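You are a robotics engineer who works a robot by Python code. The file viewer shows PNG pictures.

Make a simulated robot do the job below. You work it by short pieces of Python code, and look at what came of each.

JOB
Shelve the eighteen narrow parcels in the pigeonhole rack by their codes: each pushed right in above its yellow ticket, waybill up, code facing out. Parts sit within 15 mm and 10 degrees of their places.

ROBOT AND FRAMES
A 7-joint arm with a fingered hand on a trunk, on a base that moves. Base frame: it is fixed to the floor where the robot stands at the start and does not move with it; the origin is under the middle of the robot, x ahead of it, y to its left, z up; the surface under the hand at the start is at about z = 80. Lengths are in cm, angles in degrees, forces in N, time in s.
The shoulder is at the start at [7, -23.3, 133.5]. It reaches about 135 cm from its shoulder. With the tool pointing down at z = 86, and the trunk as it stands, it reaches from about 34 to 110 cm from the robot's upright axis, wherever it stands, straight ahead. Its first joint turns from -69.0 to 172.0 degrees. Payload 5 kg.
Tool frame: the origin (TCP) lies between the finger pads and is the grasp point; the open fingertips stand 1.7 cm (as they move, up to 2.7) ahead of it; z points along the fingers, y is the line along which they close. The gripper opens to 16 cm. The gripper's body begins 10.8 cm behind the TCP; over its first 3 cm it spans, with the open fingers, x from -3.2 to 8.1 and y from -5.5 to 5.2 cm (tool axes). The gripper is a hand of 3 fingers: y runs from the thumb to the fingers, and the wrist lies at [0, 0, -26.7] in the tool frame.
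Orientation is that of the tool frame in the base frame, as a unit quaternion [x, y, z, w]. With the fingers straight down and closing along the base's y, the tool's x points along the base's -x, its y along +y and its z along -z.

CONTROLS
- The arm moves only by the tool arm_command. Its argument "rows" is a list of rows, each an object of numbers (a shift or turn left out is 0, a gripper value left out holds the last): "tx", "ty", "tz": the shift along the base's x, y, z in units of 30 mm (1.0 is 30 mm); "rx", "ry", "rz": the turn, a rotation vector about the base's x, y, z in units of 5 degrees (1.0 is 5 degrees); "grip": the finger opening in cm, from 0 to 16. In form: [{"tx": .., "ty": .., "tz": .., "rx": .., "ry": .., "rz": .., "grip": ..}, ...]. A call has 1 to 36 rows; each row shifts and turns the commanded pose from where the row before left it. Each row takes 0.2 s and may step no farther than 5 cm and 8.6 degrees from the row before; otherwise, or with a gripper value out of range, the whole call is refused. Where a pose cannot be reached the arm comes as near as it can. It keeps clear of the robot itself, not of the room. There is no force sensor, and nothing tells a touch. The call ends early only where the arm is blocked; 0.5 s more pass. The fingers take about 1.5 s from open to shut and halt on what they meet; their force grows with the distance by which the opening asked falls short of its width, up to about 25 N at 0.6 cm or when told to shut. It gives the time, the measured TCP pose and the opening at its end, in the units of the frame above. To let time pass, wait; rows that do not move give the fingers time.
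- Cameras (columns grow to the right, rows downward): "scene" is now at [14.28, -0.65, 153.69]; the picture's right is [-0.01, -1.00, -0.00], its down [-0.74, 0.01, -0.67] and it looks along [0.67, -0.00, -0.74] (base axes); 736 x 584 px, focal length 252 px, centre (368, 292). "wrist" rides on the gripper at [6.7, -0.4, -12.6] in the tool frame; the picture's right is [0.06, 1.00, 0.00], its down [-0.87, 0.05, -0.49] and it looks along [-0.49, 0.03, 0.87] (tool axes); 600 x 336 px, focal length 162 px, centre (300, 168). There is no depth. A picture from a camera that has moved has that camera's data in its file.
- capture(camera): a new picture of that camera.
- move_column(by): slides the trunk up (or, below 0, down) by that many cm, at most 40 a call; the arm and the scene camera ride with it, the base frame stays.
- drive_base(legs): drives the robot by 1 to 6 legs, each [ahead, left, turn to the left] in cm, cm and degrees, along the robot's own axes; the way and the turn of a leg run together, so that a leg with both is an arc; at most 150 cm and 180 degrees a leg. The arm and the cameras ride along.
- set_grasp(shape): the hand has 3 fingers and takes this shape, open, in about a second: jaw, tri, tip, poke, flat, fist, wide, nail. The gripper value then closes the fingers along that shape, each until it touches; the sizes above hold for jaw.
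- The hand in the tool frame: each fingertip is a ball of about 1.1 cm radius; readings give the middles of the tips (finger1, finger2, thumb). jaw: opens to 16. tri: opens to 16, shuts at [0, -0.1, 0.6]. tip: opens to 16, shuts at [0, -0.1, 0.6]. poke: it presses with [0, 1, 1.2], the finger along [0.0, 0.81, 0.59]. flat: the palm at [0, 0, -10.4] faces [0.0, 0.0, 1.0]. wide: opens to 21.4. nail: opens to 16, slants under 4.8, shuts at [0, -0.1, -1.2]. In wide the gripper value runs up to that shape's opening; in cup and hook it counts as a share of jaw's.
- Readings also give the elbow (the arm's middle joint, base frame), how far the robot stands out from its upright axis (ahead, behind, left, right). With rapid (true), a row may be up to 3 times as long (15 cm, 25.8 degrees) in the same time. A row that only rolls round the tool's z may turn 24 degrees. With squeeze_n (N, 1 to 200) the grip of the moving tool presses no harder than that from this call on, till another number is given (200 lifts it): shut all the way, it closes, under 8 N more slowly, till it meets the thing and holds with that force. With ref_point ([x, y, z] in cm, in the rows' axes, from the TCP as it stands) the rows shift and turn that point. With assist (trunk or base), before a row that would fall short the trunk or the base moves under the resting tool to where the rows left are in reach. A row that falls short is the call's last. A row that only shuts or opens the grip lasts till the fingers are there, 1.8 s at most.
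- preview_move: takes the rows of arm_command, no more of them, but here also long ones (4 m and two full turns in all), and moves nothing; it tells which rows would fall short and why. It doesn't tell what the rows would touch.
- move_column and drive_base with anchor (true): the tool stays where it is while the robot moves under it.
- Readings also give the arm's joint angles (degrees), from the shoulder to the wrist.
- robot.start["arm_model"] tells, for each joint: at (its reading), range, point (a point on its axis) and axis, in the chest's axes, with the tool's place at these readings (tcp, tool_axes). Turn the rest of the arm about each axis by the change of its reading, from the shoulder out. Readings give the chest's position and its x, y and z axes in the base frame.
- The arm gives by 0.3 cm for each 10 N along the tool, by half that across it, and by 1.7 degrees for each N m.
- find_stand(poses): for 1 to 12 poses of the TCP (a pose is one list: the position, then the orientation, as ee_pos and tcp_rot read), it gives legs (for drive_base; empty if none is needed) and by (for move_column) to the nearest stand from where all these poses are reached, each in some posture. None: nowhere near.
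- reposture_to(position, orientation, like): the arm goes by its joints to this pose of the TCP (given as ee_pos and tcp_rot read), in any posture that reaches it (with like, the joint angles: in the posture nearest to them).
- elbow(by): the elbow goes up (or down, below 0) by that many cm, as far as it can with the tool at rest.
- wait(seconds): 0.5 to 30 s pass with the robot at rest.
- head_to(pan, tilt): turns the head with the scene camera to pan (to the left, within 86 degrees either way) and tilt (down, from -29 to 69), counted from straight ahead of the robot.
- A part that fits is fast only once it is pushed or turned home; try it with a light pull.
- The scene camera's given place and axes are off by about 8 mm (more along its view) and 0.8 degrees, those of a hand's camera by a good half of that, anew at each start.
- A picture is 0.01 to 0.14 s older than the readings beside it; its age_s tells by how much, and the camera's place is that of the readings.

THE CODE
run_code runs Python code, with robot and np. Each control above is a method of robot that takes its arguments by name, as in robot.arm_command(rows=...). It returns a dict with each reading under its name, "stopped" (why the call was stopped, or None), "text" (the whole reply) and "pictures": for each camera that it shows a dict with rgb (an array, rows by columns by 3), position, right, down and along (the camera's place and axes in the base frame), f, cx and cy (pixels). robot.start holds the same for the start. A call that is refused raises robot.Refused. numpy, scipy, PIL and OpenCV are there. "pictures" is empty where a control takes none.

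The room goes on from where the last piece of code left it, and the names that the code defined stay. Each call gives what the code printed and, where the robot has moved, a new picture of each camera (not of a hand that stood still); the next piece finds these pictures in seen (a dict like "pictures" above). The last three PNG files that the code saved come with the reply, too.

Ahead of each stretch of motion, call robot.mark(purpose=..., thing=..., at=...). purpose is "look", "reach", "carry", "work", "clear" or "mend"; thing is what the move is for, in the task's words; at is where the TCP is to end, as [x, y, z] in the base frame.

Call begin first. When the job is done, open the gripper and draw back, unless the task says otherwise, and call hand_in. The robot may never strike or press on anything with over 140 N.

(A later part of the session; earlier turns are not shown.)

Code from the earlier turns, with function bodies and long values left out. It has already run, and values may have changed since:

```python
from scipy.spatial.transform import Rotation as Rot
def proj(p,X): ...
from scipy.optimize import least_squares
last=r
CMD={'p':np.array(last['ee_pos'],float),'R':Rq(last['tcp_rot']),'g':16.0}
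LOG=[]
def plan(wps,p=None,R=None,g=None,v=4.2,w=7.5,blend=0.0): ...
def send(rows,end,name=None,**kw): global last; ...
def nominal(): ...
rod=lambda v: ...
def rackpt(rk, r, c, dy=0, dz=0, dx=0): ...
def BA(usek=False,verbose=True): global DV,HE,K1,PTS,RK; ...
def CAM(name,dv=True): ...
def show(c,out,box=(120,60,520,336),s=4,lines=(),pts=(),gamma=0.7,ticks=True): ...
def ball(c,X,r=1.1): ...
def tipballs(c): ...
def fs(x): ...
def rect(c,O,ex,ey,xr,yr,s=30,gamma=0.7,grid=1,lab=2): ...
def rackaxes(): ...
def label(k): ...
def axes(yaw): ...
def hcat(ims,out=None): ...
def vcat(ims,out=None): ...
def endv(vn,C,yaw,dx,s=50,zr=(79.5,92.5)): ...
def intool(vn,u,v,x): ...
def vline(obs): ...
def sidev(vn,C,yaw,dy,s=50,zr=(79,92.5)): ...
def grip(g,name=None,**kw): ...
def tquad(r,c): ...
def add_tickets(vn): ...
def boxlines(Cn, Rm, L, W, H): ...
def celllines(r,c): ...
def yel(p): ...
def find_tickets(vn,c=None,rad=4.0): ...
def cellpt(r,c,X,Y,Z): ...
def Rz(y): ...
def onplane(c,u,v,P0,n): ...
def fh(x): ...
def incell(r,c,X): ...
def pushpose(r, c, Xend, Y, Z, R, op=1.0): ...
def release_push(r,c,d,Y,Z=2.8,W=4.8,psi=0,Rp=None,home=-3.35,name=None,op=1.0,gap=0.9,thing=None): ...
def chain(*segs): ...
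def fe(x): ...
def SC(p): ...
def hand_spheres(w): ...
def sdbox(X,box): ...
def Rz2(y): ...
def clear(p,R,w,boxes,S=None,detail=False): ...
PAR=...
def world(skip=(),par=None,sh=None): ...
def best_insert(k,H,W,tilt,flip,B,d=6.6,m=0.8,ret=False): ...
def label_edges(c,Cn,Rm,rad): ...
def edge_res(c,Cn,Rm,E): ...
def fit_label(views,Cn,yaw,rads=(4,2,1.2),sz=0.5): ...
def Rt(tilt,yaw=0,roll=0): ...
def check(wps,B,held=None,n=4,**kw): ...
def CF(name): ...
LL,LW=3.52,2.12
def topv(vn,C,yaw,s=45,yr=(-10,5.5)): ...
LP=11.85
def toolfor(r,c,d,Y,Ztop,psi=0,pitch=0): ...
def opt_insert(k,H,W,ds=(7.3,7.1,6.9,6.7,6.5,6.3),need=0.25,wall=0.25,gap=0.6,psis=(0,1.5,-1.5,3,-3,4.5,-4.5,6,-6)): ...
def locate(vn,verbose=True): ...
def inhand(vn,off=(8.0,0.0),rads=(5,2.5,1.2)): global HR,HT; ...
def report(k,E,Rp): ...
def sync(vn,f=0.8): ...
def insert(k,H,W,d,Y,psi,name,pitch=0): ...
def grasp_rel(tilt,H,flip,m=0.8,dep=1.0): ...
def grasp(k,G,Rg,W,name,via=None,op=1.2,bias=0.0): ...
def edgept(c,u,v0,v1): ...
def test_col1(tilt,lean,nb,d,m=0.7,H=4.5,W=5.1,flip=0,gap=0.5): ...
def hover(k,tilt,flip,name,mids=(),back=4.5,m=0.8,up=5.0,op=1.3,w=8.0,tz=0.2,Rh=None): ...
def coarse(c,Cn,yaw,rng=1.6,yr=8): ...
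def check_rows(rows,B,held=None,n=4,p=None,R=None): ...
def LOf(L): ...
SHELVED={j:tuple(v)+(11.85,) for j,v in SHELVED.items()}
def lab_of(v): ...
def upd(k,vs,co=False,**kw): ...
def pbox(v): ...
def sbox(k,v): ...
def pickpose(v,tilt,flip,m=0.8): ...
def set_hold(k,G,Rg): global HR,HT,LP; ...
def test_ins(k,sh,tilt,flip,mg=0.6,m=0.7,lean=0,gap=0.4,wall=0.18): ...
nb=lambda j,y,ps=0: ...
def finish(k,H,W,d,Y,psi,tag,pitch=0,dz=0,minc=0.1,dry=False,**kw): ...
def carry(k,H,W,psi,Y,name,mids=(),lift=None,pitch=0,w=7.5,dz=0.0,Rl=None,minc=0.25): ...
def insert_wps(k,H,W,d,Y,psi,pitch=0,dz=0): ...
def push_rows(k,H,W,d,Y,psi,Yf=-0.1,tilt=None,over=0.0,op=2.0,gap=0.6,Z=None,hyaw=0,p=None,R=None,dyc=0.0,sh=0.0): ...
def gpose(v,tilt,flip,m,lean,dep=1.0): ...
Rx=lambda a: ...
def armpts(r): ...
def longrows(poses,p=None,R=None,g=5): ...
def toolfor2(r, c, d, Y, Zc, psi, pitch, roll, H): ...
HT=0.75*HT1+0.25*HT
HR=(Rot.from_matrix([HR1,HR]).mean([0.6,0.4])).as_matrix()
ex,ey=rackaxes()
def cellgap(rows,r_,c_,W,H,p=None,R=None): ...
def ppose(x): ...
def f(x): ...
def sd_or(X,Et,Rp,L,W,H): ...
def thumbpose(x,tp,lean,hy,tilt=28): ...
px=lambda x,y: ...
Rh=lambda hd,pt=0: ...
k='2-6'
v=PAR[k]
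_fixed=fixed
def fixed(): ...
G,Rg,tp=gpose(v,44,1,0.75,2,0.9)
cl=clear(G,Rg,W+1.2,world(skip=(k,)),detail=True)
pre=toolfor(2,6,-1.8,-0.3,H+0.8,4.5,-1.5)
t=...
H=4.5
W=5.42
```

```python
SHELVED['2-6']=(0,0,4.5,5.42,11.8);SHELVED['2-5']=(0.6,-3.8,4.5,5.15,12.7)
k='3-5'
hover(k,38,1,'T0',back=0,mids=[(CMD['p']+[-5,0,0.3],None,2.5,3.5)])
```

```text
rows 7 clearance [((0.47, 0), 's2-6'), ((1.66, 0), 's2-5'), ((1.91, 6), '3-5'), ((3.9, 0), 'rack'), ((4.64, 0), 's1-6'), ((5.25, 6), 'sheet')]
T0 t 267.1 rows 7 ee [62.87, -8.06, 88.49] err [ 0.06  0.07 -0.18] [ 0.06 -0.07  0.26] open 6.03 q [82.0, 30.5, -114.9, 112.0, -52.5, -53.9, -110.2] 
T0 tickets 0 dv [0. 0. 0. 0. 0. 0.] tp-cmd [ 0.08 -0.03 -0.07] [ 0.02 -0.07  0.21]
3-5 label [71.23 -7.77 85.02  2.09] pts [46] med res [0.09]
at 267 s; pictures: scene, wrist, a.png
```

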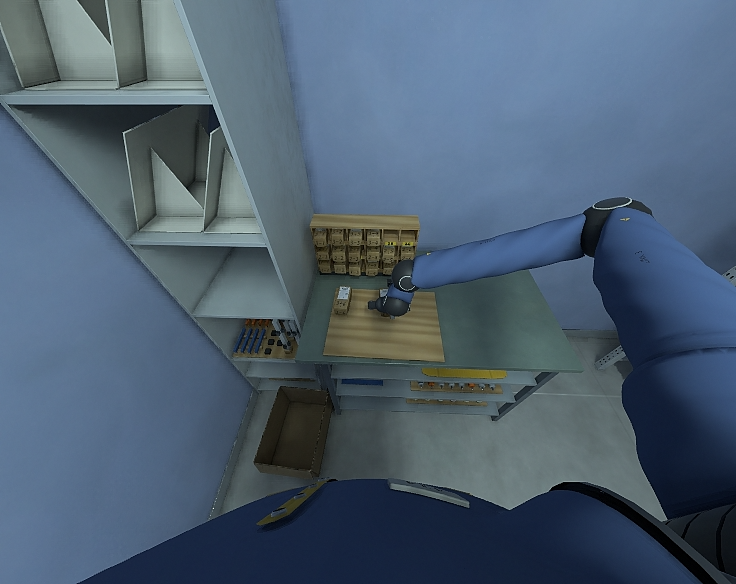

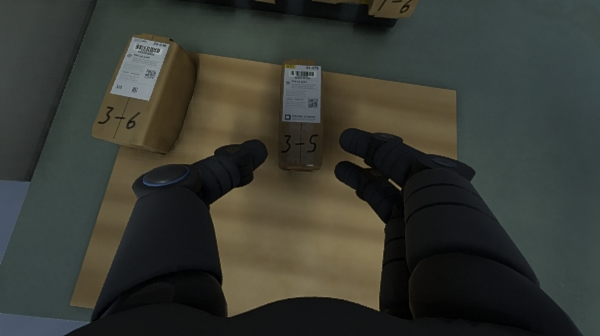

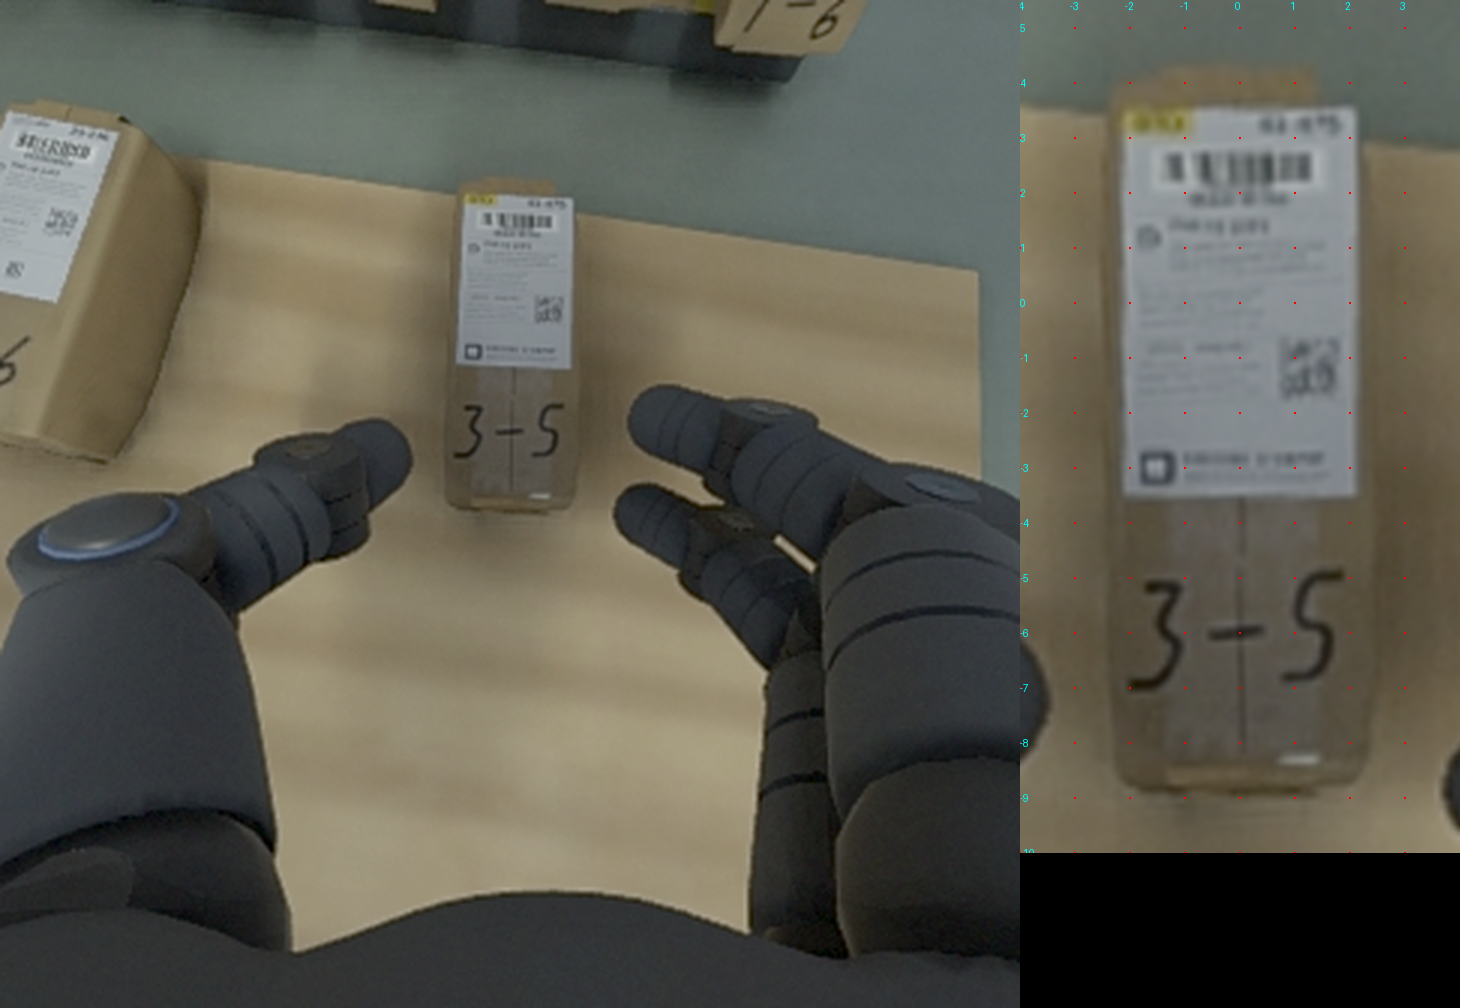

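```python
v=PAR[k];v[5]=4.82;W=v[5];H=v[3]-v[4];G,Rg=pickpose(v,38,1,0.8);set_hold(k,G,Rg)
cl=clear(G,Rg,W+1.2,world(skip=(k,)),detail=True);print(H,cl);assert cl[0][0]>0.2;opt_insert(k,H,W,ds=(7.3,7.1))
r=grasp(k,G,Rg,W,'T1',op=1.2);H=4.0
carry(k,H,W,2.5,-0.3,'T2',lift=[0.5,0,4.0],mids=[(np.array([68.5,-9.3,101.0]),None,None,4.2)],pitch=-1.0)
PF=0;finish(k,H,W,7.15,-0.3,2.5,'T',dry=True,Yf=0.7,over=-0.15,gap=0.6)
```

```text
3.9724889518373203 [(0.25, 'sheet', 17), (0.8, 'table', 17), (9.05, '3-6', 44), (15.78, 's1-6', 0)]
d,psi,Y,clear [(7.3, 0, -0.62, 0.28), (7.1, 0, -0.62, 0.37)]
T1 t 269.4 rows 5 ee [64.38, -7.75, 83.69] err [-0.05  0.27  0.02] [ 0.02  0.04 -0.03] open 4.69 q [79.4, 29.6, -117.4, 106.7, -42.9, -53.5, -118.4] 
[[1.49, 3.42, 0.55], [-1.55, 3.38, 0.49], [-0.04, -3.41, 0.36]]
rows 9 clearance [((0.18, 0), 'Psheet'), ((0.45, 0), 'sheet'), ((0.73, 0), 'Ptable'), ((1.0, 0), 'table'), ((2.57, 8), 'Prack'), ((2.58, 7), 'Ps3-4')]
T2 t 271.6 rows 9 ee [74.2, -10.15, 104.36] err [-0.03  0.11  0.09] [0.29 0.21 0.21] open 4.63 q [93.0, 32.2, -108.1, 107.1, -60.5, -39.5, -110.8] 
[[1.49, 3.42, 0.55], [-1.55, 3.38, 0.49], [-0.04, -3.41, 0.36]]
T2 tickets 1 dv [0. 0. 0. 0. 0. 0.] tp-cmd [0.   0.05 0.  ] [0.27 0.23 0.13]
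in hand: change [-0.09 -0.09  0.05 -0.02  0.94  0.37] pts 44 res 0.07
end top [-14.56  -0.99   4.66] nose top [-1.88 -0.32  4.62] rpy [0.25 0.18 3.  ]
rows 6 clearance [((-4.45, 3), 'Prack'), ((0.48, 5), 's3-4'), ((1.26, 5), 'rack'), ((2.43, 5), 'Ps3-4'), ((3.53, 5), 'Ps2-5'), ((3.82, 5), 'Ps2-4')]
rows 11 clearance [((0.16, 0), 's3-4'), ((1.25, 0), 'rack'), ((3.93, 0), 's2-6'), ((4.34, 0), 's2-4'), ((4.43, 0), 's2-5'), ((6.45, 0), 's3-3')]
at 272 s; pictures: scene, wrist, a.png
```

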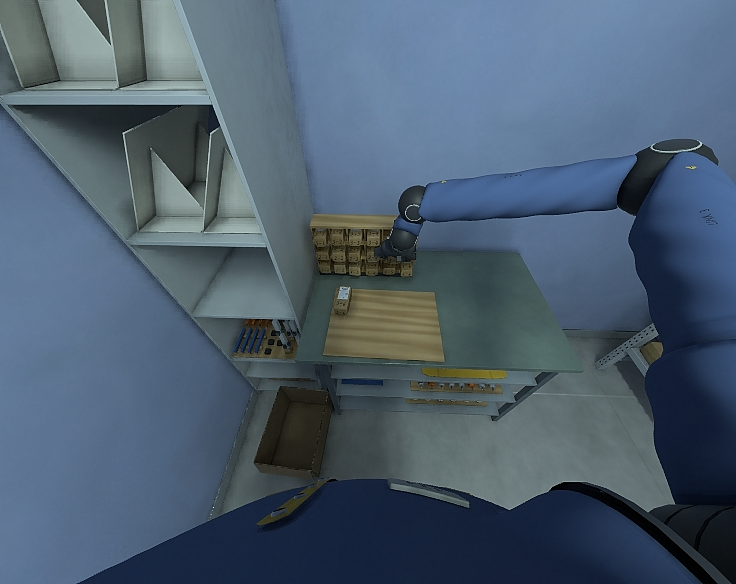

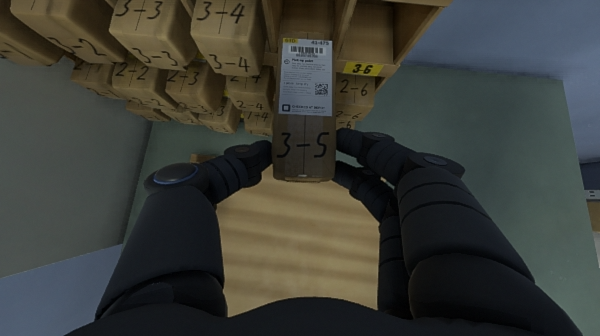

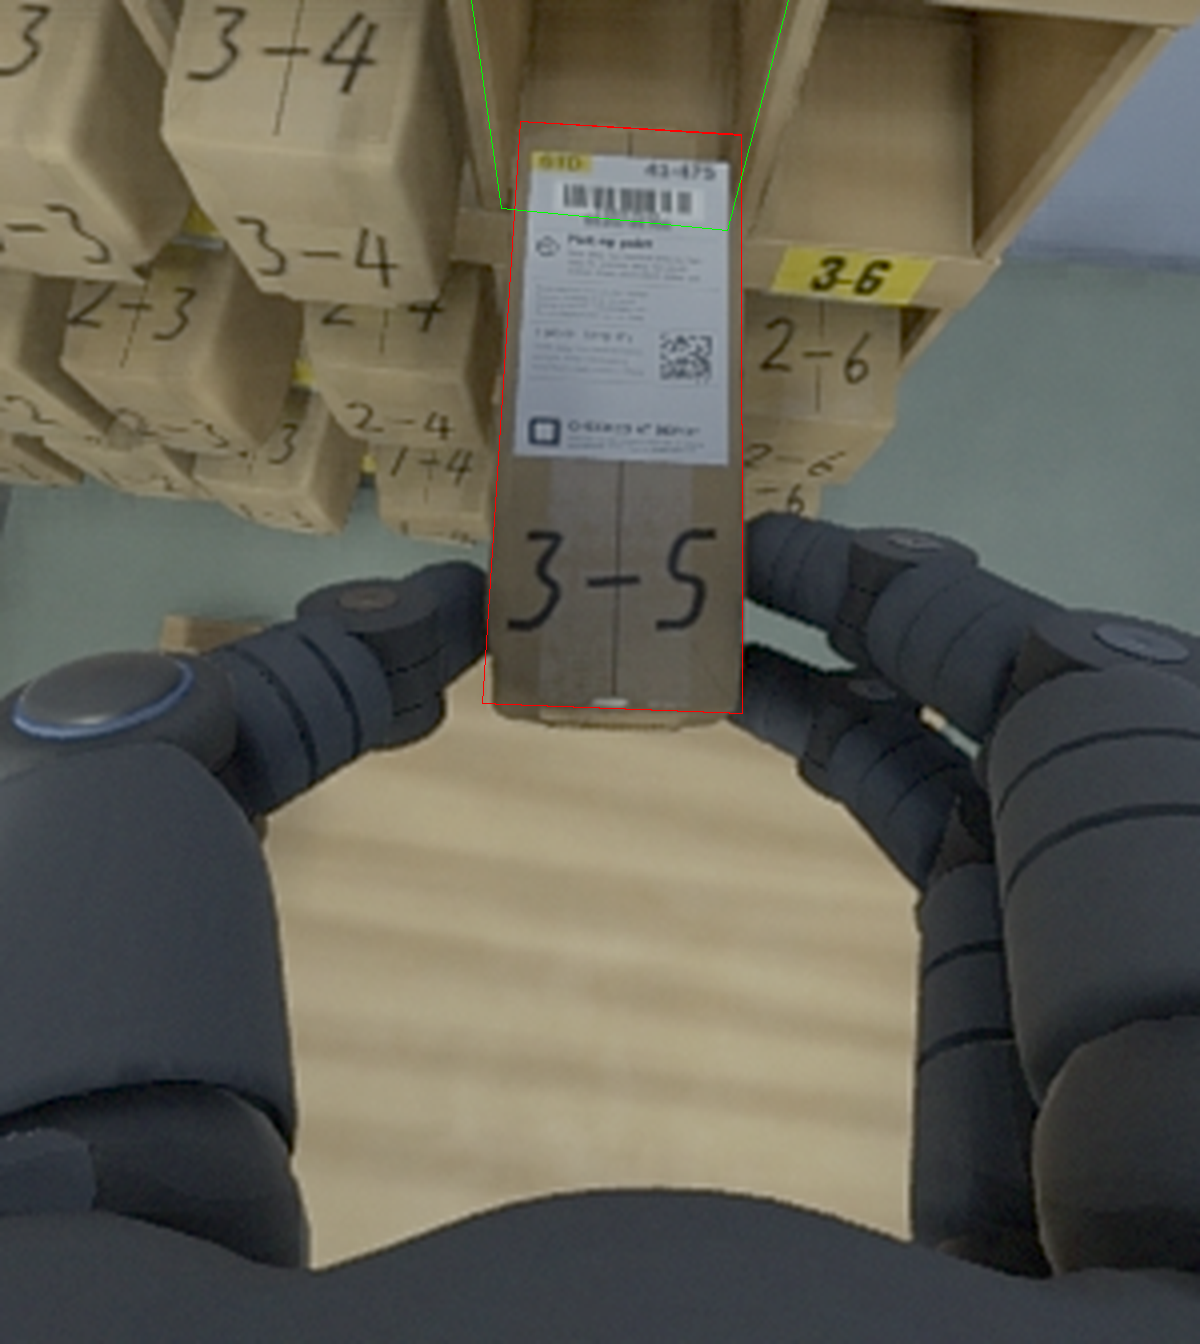

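```python
PF=0;finish(k,H,W,7.1,-0.38,3.6,'T',Yf=0.6,over=-0.15,gap=0.55)
```

```text
rows 6 clearance [((-4.47, 4), 'Prack'), ((0.68, 5), 's3-4'), ((1.25, 5), 'rack'), ((2.4, 5), 'Ps3-4'), ((3.53, 5), 'Ps2-5'), ((3.8, 5), 'Ps2-4')]
rows 11 clearance [((0.39, 0), 's3-4'), ((1.23, 0), 'rack'), ((3.91, 0), 's2-6'), ((4.39, 0), 's2-4'), ((4.5, 0), 's2-5'), ((6.58, 10), 's3-3')]
T3 t 273.3 rows 6 ee [83.24, -10.15, 103.72] err [0.03 0.18 0.05] [ 0.   -0.32 -0.13] open 4.63 q [91.7, 29.7, -107.5, 94.7, -53.7, -35.0, -122.0] 
T3 tickets 0 dv [0. 0. 0. 0. 0. 0.] tp-cmd [0.01 0.06 0.08] [-0.04 -0.37 -0.14]
end top [-5.59 -0.67  4.12] nose top [7.08 0.1  4.2 ] rpy [-0.05 -0.37  3.46]
T4 t 276.4 rows 11 ee [79.86, -6.88, 103.18] err [-0.4   0.13 -0.09] [ 0.08 -0.13 -0.41] open 1.87 q [91.0, 26.3, -107.4, 97.3, -59.4, -39.6, -111.6] 
[[1.5, 1.93, 0.6], [-1.48, 2.03, 0.63], [0.0, -2.09, 0.51]]
T4 tickets 1 dv [0. 0. 0. 0. 0. 0.] tp-cmd [-0.35  0.06 -0.06] [-0.05 -0.17 -0.43]
at 276 s; pictures: scene, wrist, a.png, b.png
```

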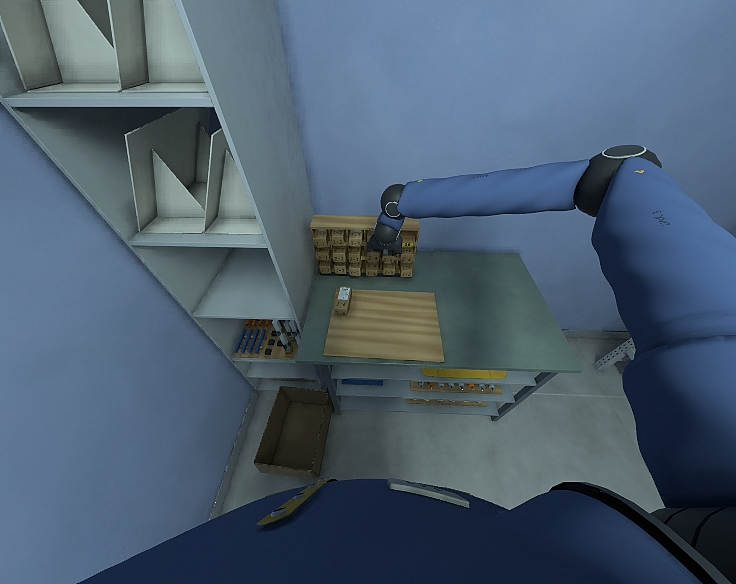

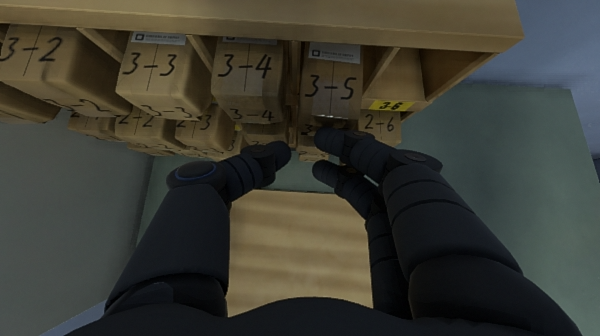

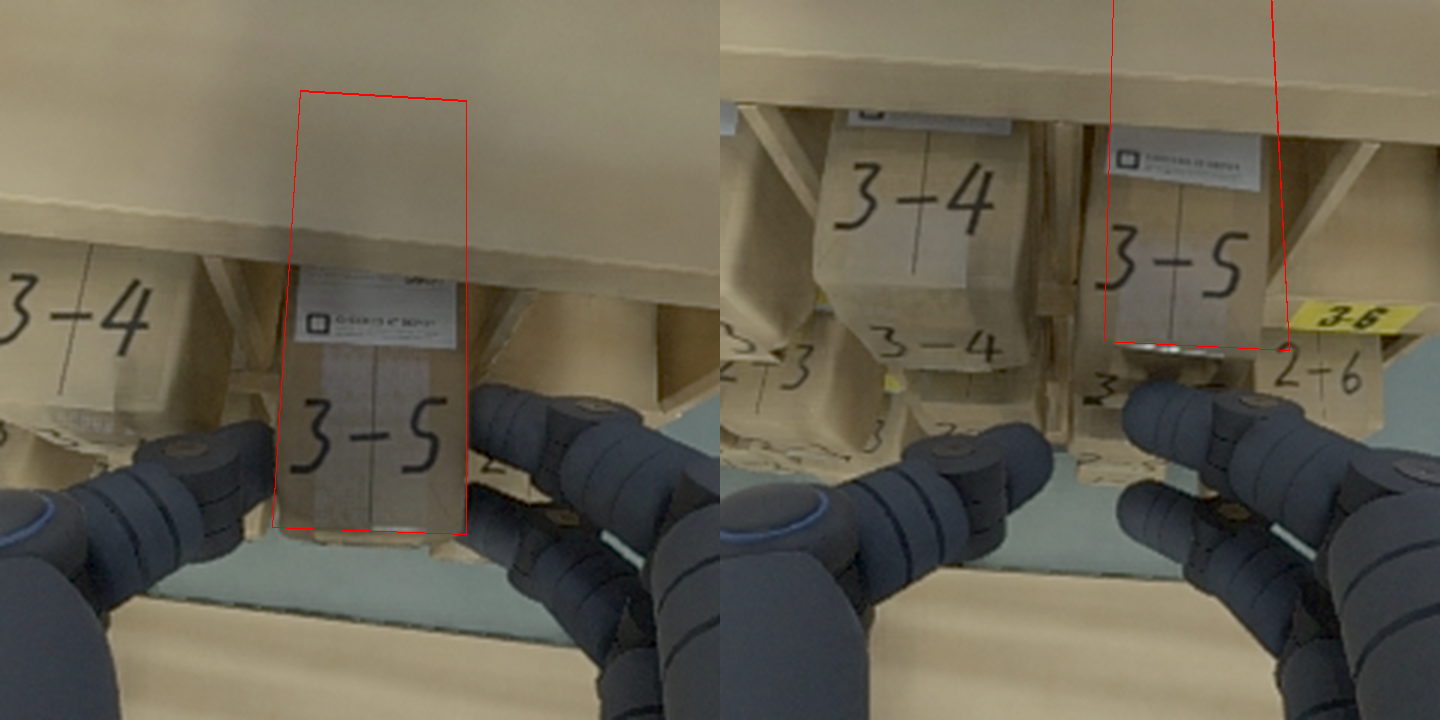

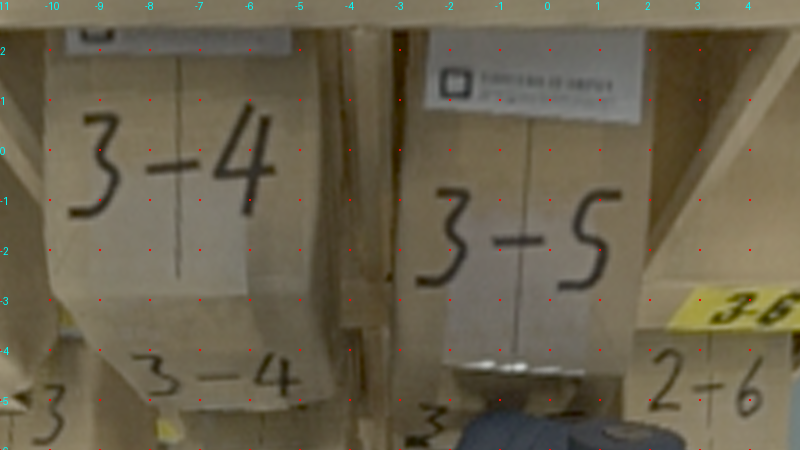

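```python
SHELVED['3-5']=(0.42,-3.7,4.0,4.82,12.7)
k='3-6';upd(k,['T0'],sz=0.1);print(PAR[k])
hover(k,40,1,'U0',back=0,mids=[(CMD['p']+[-5,0.5,0.0],None,2.5,3.5)])
```

```text
3-6 label [72.31 10.08 85.49 -6.85] pts [48] med res [0.08]
[70.2435016812195, 10.323358151912133, -6.847084235225124, 85.48512665232234, 81.05, 5.45, 12.68]
rows 9 clearance [((0.51, 0), 's3-5'), ((1.76, 8), '3-6'), ((2.44, 0), 's3-4'), ((4.78, 0), 's2-5'), ((4.84, 0), 'rack'), ((5.01, 0), 's2-4')]
U0 t 278.8 rows 9 ee [63.98, 11.03, 88.87] err [-0.05 -0.04 -0.09] [-0.05 -0.32 -0.12] open 6.6 q [82.3, 4.0, -114.4, 96.4, -74.9, -50.2, -76.5] 
U0 tickets 0 dv [0. 0. 0. 0. 0. 0.] tp-cmd [-0.01 -0.13 -0.03] [-0.03 -0.29 -0.12]
3-6 label [72.17  9.94 85.56 -6.75] pts [48] med res [0.08]
at 279 s; pictures: scene, wrist, a.png
```

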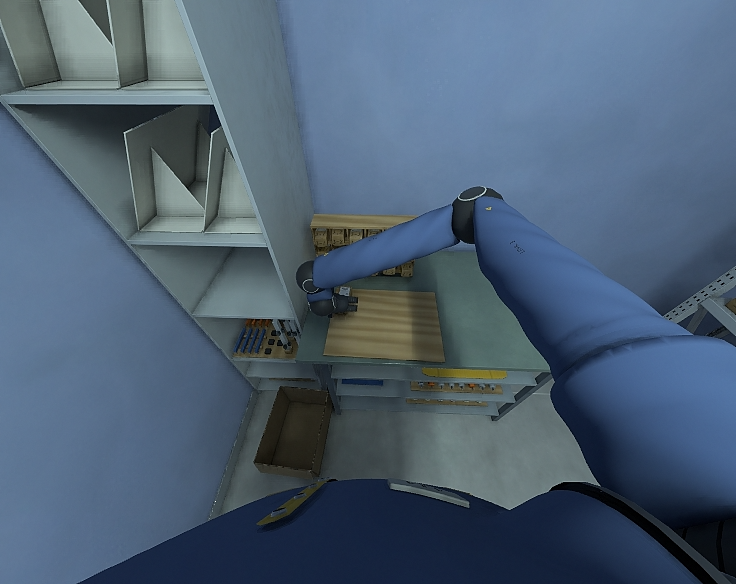

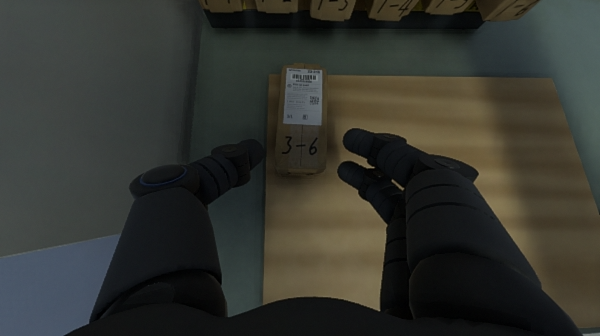

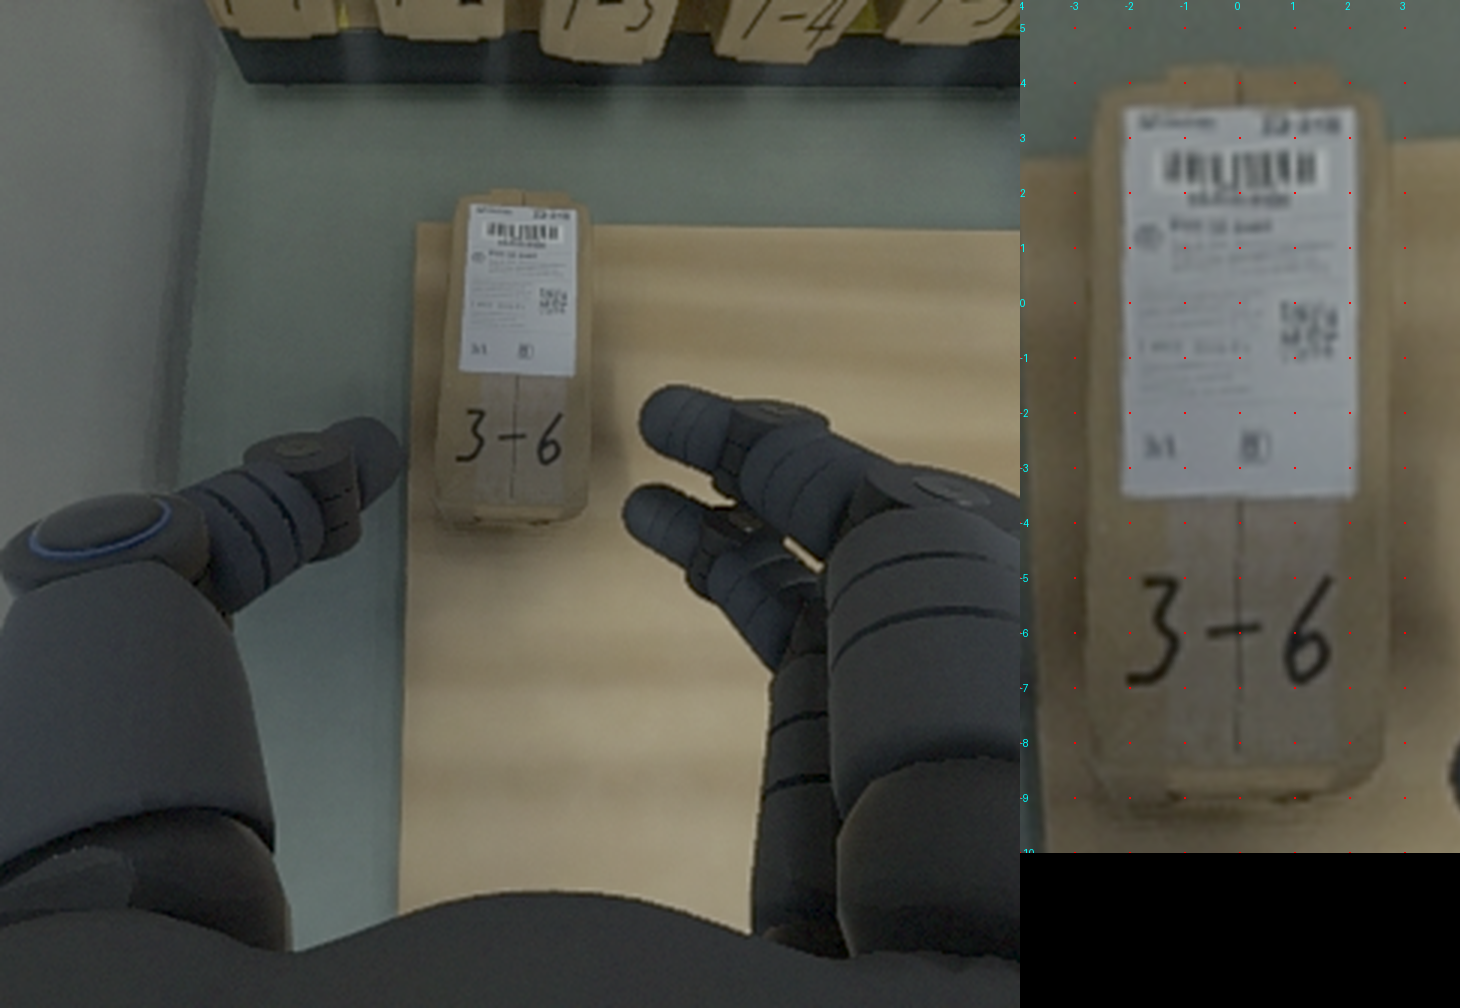

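```python
v=PAR[k];W=v[5];H=v[3]-v[4];G,Rg=pickpose(v,40,1,0.8);set_hold(k,G,Rg)
cl=clear(G,Rg,W+1.2,world(skip=(k,)),detail=True);print(H,cl);assert cl[0][0]>0.2;opt_insert(k,H,W,ds=(7.3,7.1))
r=grasp(k,G,Rg,W,'U1',op=1.2);H=4.5
carry(k,H,W,3.5,-0.27,'U2',lift=[0.3,-0.5,4.0],mids=[(np.array([68.5,-9.5,101.0]),None,None,4.2)],pitch=-1.5)
PF=0;finish(k,H,W,7.1,-0.27,3.5,'U',dry=True,Yf=0.15,over=-0.12,gap=0.55)
```

```text
4.510745867339551 [(0.58, 'sheet', 17), (1.13, 'table', 17), (8.5, 'panel', 44), (16.14, 's1-3', 0)]
d,psi,Y,clear [(7.3, 1.5, -0.23, 0.28), (7.1, 0, -0.3, 0.26)]
U1 t 281.2 rows 5 ee [65.54, 10.97, 83.98] err [ 0.17  0.23 -0.05] [-0.15 -0.31 -0.26] open 5.17 q [79.6, 4.0, -116.8, 91.7, -67.6, -51.5, -83.0] 
[[1.46, 3.73, 0.61], [-1.47, 3.62, 0.63], [0.0, -3.68, 0.47]]
rows 13 clearance [((0.21, 0), 'Psheet'), ((0.76, 0), 'Ptable'), ((0.78, 0), 'sheet'), ((0.89, 10), 'Ps3-5'), ((1.33, 0), 'table'), ((2.44, 12), 'Prack')]
U2 t 284.3 rows 13 ee [73.46, -17.64, 104.54] err [-0.45  0.1   0.06] [-0.22  0.28  0.86] open 5.36 q [95.8, 40.2, -113.8, 111.1, -50.7, -40.5, -120.3] 
[[1.47, 3.46, 0.62], [-1.55, 4.26, 0.65], [-0.09, -3.69, 0.41]]
U2 tickets 0 dv [0. 0. 0. 0. 0. 0.] tp-cmd [-0.38 -0.11  0.02] [-0.26  0.36  0.91]
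Traceback (most recent call last):
  File "code61", line 34, in carry
    r=send(rows,end,name);print(r['fingertips']);locate(name);E,Rp=inhand(name,off=(LP/2+LOf(LP),0));report(k,E,Rp);sync(name)
                                                                   ~~~~~~^^^^^^^^^^^^^^^^^^^^^^^^^^^
  File "code40", line 22, in inhand
    s=least_squares(f,x,loss='soft_l1');x=s.x
  File "code40", line 21, in f
    t,R=pose(x);return np.r_[edge_res(c,c['tp']+c['tR']@(t+R@o),c['tR']@R,E)/0.4,x[:3]/[0.3,0.3,0.15],x[3:]/[1.2,1.5,2]]
                             ~~~~~~~~^^^^^^^^^^^^^^^^^^^^^^^^^^^^^^^^^^^^^^^
  File "code35", line 22, in edge_res
    u=proj(c,Cn+m@Rm.T);tt=proj(c,Cn+(m+0.1*t)@Rm.T)-u;tt/=np.linalg.norm(tt,axis=1)[:,None]
                ~^~~~~
ValueError: matmul: Input operand 1 has a mismatch in its core dimension 0, with gufunc signature (n?,k),(k,m?)->(n?,m?) (size 3 is different from 0)
at 284 s; pictures: scene, wrist
```

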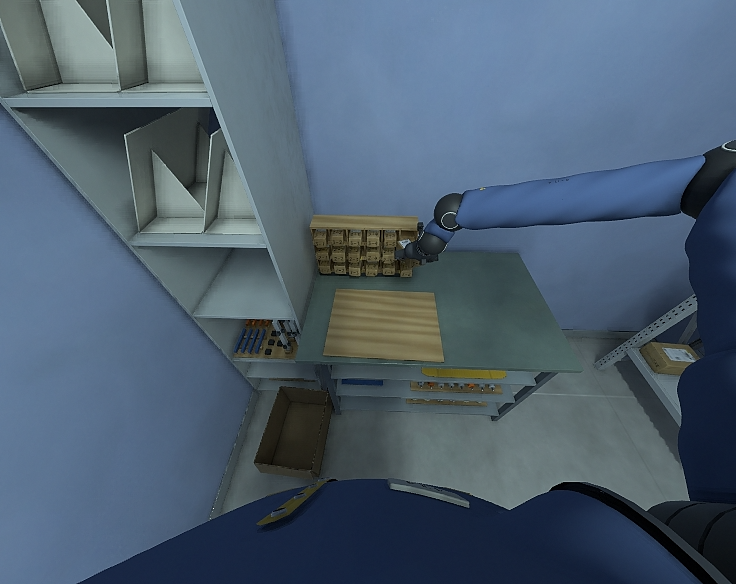

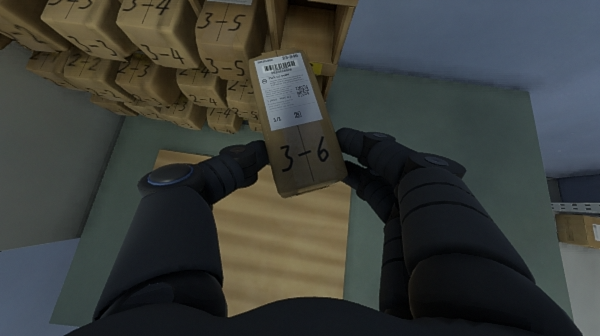

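```python
c=CAM('U2');cf=CF('U2');print(last['fingertips'],last['opening'],LOG[-1][3],LOG[-1][4])
show(cf,'a.png',(180,0,400,220),6,gamma=0.6,lines=celllines(3,6)+boxlines(cellpt(3,5,-4.3,0.68,4.0),Rz2(RK[3]-3.7),12.7,4.82,4.0))
show(SC(seen['scene']),'b.png',(300,200,460,290),9,gamma=0.6)
```

```text
[[1.47, 3.46, 0.62], [-1.55, 4.26, 0.65], [-0.09, -3.69, 0.41]] 5.36 [-0.45  0.1   0.06] [-0.22  0.28  0.86]
at 284 s; pictures: a.png, b.png
```

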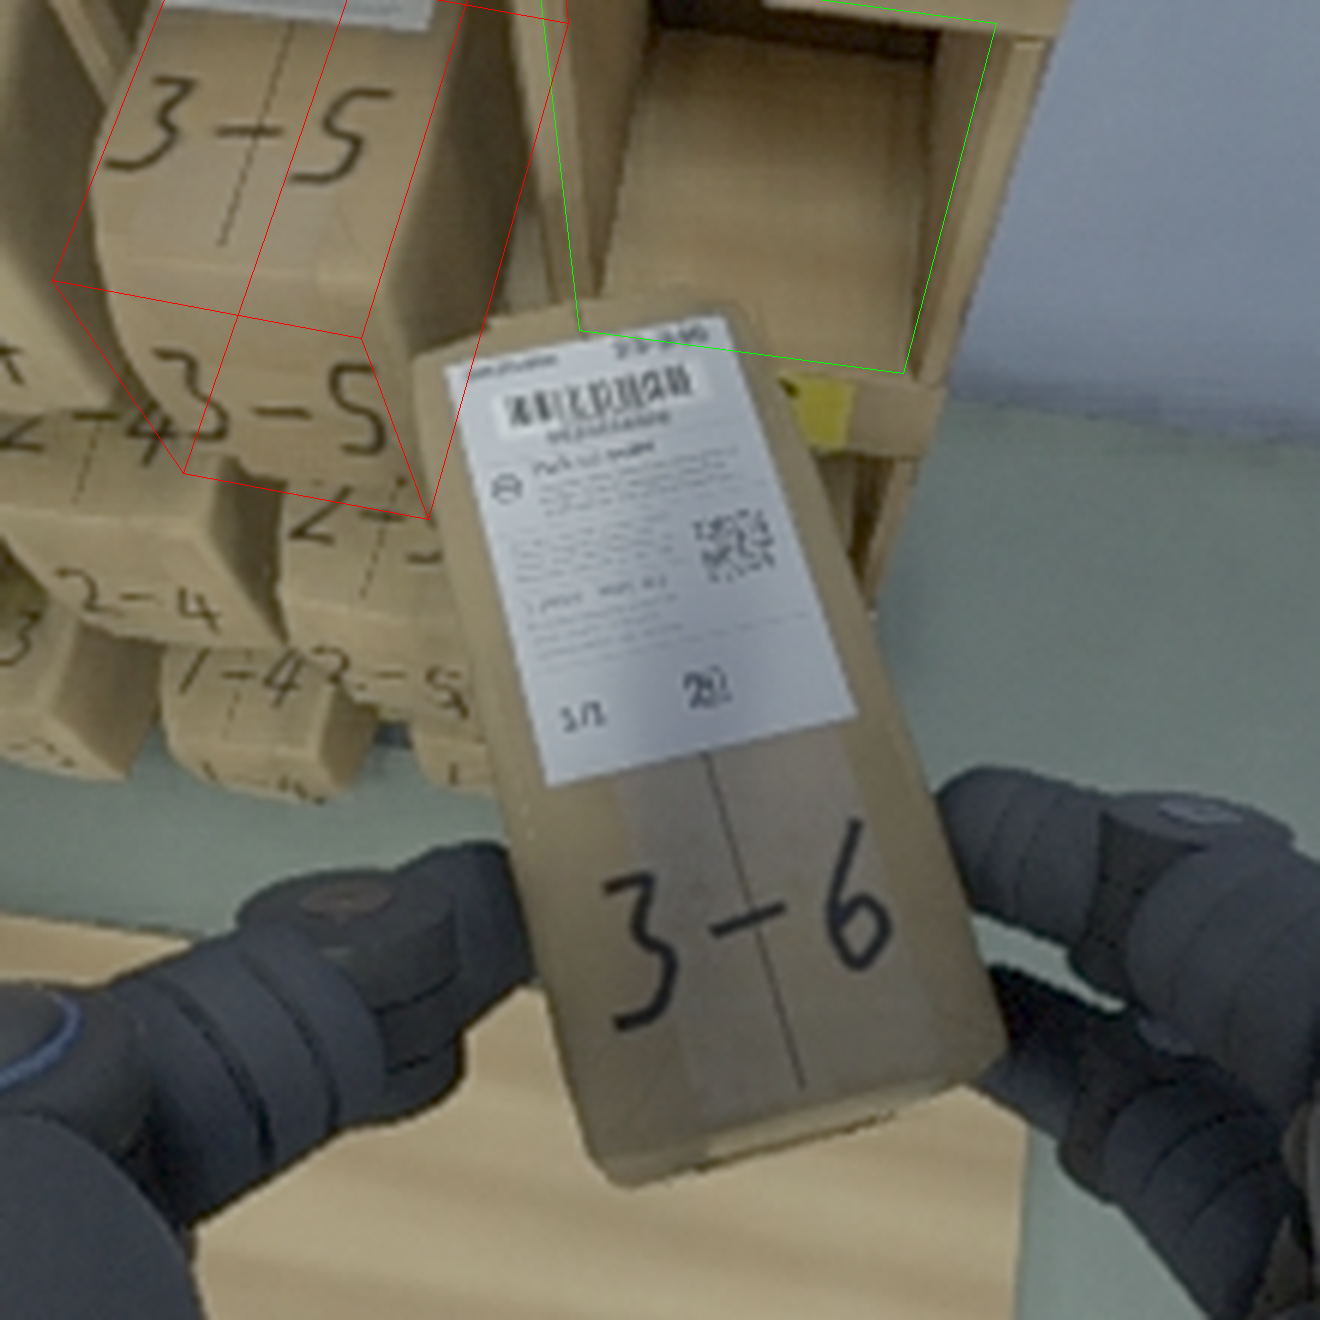

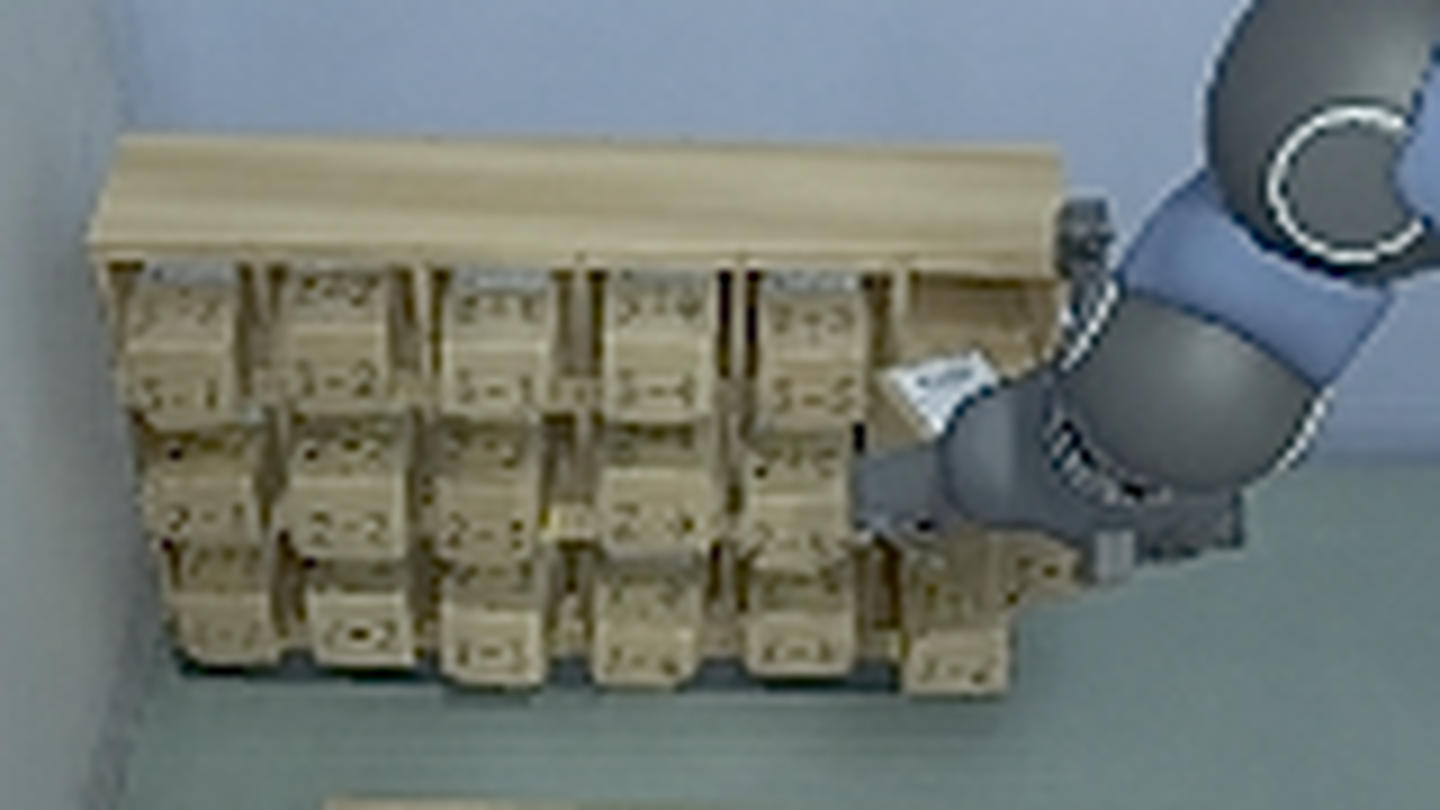

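```python
uv=np.array([[445,365],[723,314],[858,714],[549,787]])/6+[180,0];M=np.array([[LL,LW,0],[LL,-LW,0],[-LL,-LW,0],[-LL,LW,0]]);off=LP/2+LOf(LP)
def pp6(x): return cellpt(3,6,*x[:3]),Rz2(RK[3])@Rot.from_euler('xyz',x[3:],degrees=True).as_matrix()
def f(x):
    Et,Rp=pp6(x);return (proj(cf,Et+(M+[off,0,0])@Rp.T)-uv).ravel()
s=least_squares(f,[-15,-2,5,0,5,20]);print(s.x,s.fun)
Et,Rp=pp6(s.x);HTold,HRold=HT.copy(),HR.copy();HT=c['tR'].T@(Et-c['tp']);HR=c['tR'].T@Rp
Et,Rp=inhand('U2',off=(off,0),rads=(2.5,1.5,1.2));report(k,Et,Rp)
for nm,g in (('noseTL',[LP,W/2,0]),('noseTR',[LP,-W/2,0]),('noseBL',[LP,W/2,-H]),('noseBR',[LP,-W/2,-H])): print(nm,incell(3,6,Et+Rp@g))
tips=np.array(last['fingertips']);print('tips in parcel',((c['tp']+tips@c['tR'].T)-Et)@Rp)
g=np.array([[x,y,z] for x in np.linspace(0,LP,26) for y in np.linspace(-W/2,W/2,9) for z in np.linspace(0,-H,7)]);Xp=Et+g@Rp.T
print(sorted((round(float(sdbox(Xp,b_).min()),2),kk) for kk,b_ in world(skip=(k,)).items())[:4])
hcat([show(cf,None,(180,0,400,220),4,gamma=0.6,lines=boxlines(Et,Rp,LP,W,H)),rect(cf,cellpt(3,5,0,0,4.0),-ey,ex,(-10,5),(-6,3),50,gamma=0.55,lab=1)],'a.png')
```

```text
[-15.43  -2.29   5.03   0.01   3.04  21.64] [ 0.04  0.09 -0.1  -0.11  0.08  0.18 -0.02 -0.17]
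in hand: change [ 0.    0.02 -0.04 -0.08 -0.13 -0.04] pts 45 res 0.06
end top [-15.43  -2.28   5.  ] nose top [-3.66  2.38  4.35] rpy [-0.08  2.91 21.59]
noseTL [-4.66  4.91  4.35]
noseTR [-2.65 -0.15  4.36]
noseBL [-4.87  4.83 -0.15]
noseBR [-2.86 -0.24 -0.14]
tips in parcel [[ 2.95 -3.55 -0.83]
 [ 0.66 -3.65 -2.95]
 [ 3.85  3.67 -1.67]]
[(0.88, 's3-5'), (2.75, 'rack'), (3.34, 's2-6'), (3.5, 's2-5')]
at 284 s; pictures: a.png
```

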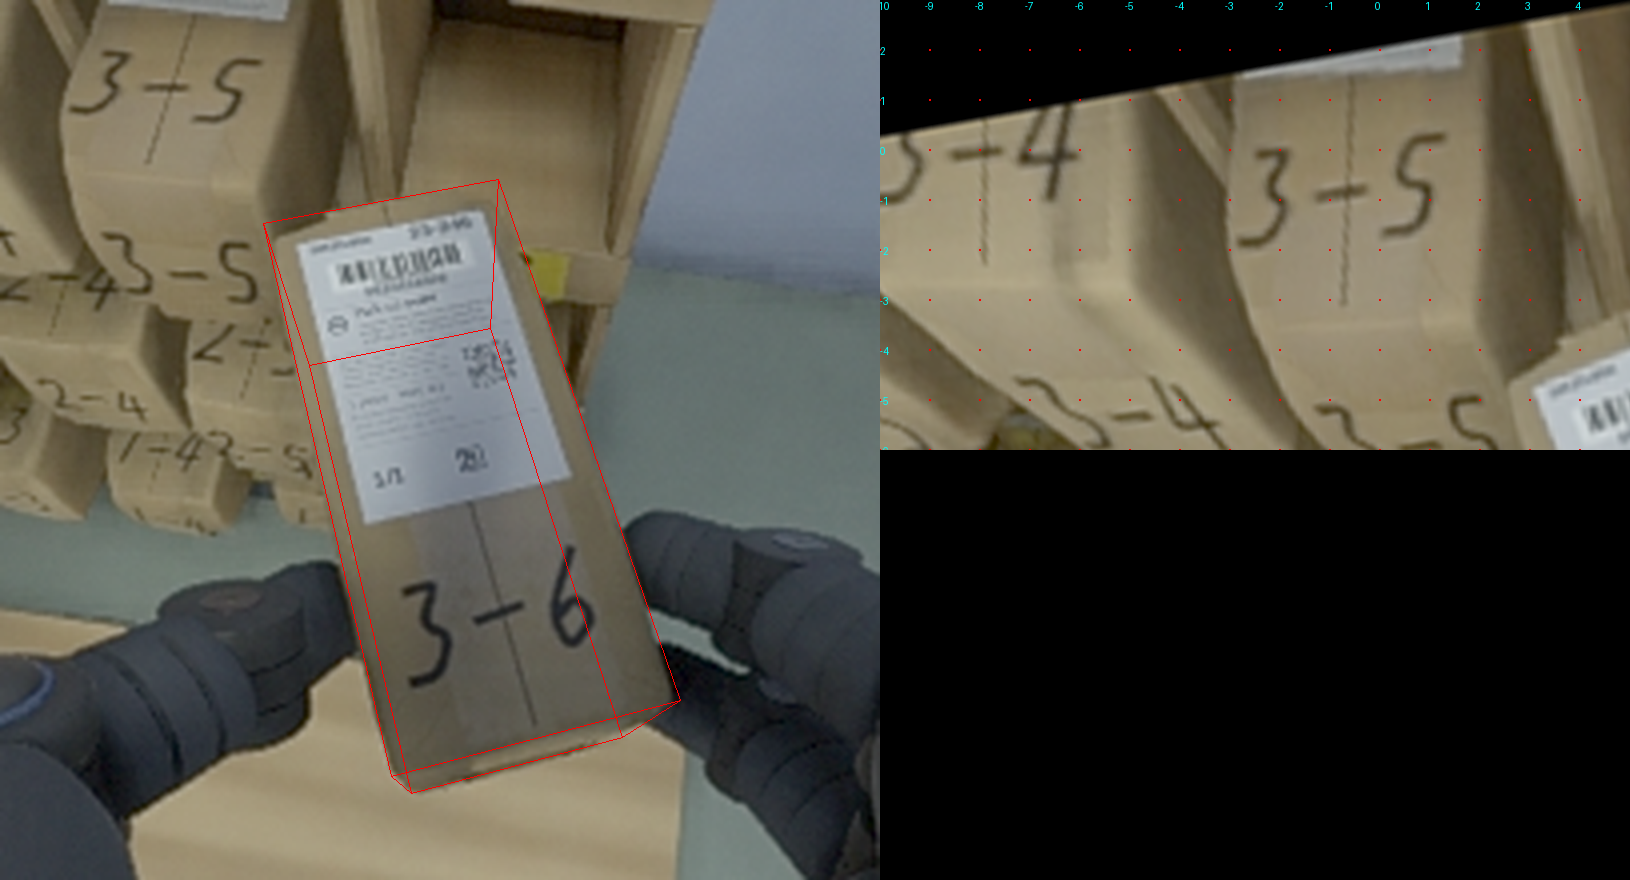

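```python
Rh=lambda hd,pt=0:Rz2(hd)@Rot.from_euler('y',pt,degrees=True).as_matrix()@HR.T
Rd=Rh(12);Ed=np.array([63.5,-18.5,81.05+H+2.2]);pd=Ed-Rd@HT;print(pd)
p=CMD['p'];r1,e=plan([(p+[-0.35,0,-1.3],None,None,0.7),(p+[-1.5,-0.3,-1.5],None,None,1.0),(p+[-6,-0.3,-2.0],None,None,2.5),(pd+[0,0,5],Rd,None,4.0),(pd,Rd,None,2.5)])
ws=check_rows(r1,world(skip=(k,)),held=(HT,HR,W,H));check_rows(r1,world(skip=(k,)),held=(HTold,HRold,W,H))
t=robot.preview_move(rows=r1)['text'];assert 'every row' in t,t
robot.mark(purpose="mend",thing="parcel 3-6 (turned in the grip: set it down to grip it anew)",at=(pd-[0,0,2.2]).tolist())
r=send(r1,e,'U3');print(r['fingertips']);c=locate('U3')
show(CF('U3'),'a.png',(150,0,450,336),3,gamma=0.6,lines=boxlines(c['tp']+c['tR']@HT,c['tR']@HR,LP,W,0.01))
```

```text
[ 65.95 -17.77  86.39]
rows 11 clearance [((1.31, 0), 'Ps3-5'), ((2.17, 2), 'Ps2-6'), ((2.2, 10), 'Psheet'), ((2.75, 10), 'Ptable'), ((2.85, 10), 'sheet'), ((2.91, 2), 'Ps2-5')]
rows 11 clearance [((2.24, 10), 'Psheet'), ((2.46, 0), 'Prack'), ((2.79, 10), 'Ptable'), ((2.85, 10), 'sheet'), ((2.86, 3), 'Ps2-6'), ((3.3, 0), 'Ps3-5')]
U3 t 286.9 rows 11 ee [65.95, -17.65, 86.37] err [-0.    0.12 -0.02] [-0.39  0.1  -0.15] open 5.29 q [83.0, 36.4, -122.3, 110.1, -37.2, -59.0, -117.4] 
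[[1.47, 3.46, 0.62], [-1.55, 4.11, 0.68], [0.1, -3.81, 0.4]]
U3 tickets 0 dv [0. 0. 0. 0. 0. 0.] tp-cmd [ 0.07  0.05 -0.03] [-0.41  0.09 -0.18]
at 287 s; pictures: scene, wrist, a.png
```

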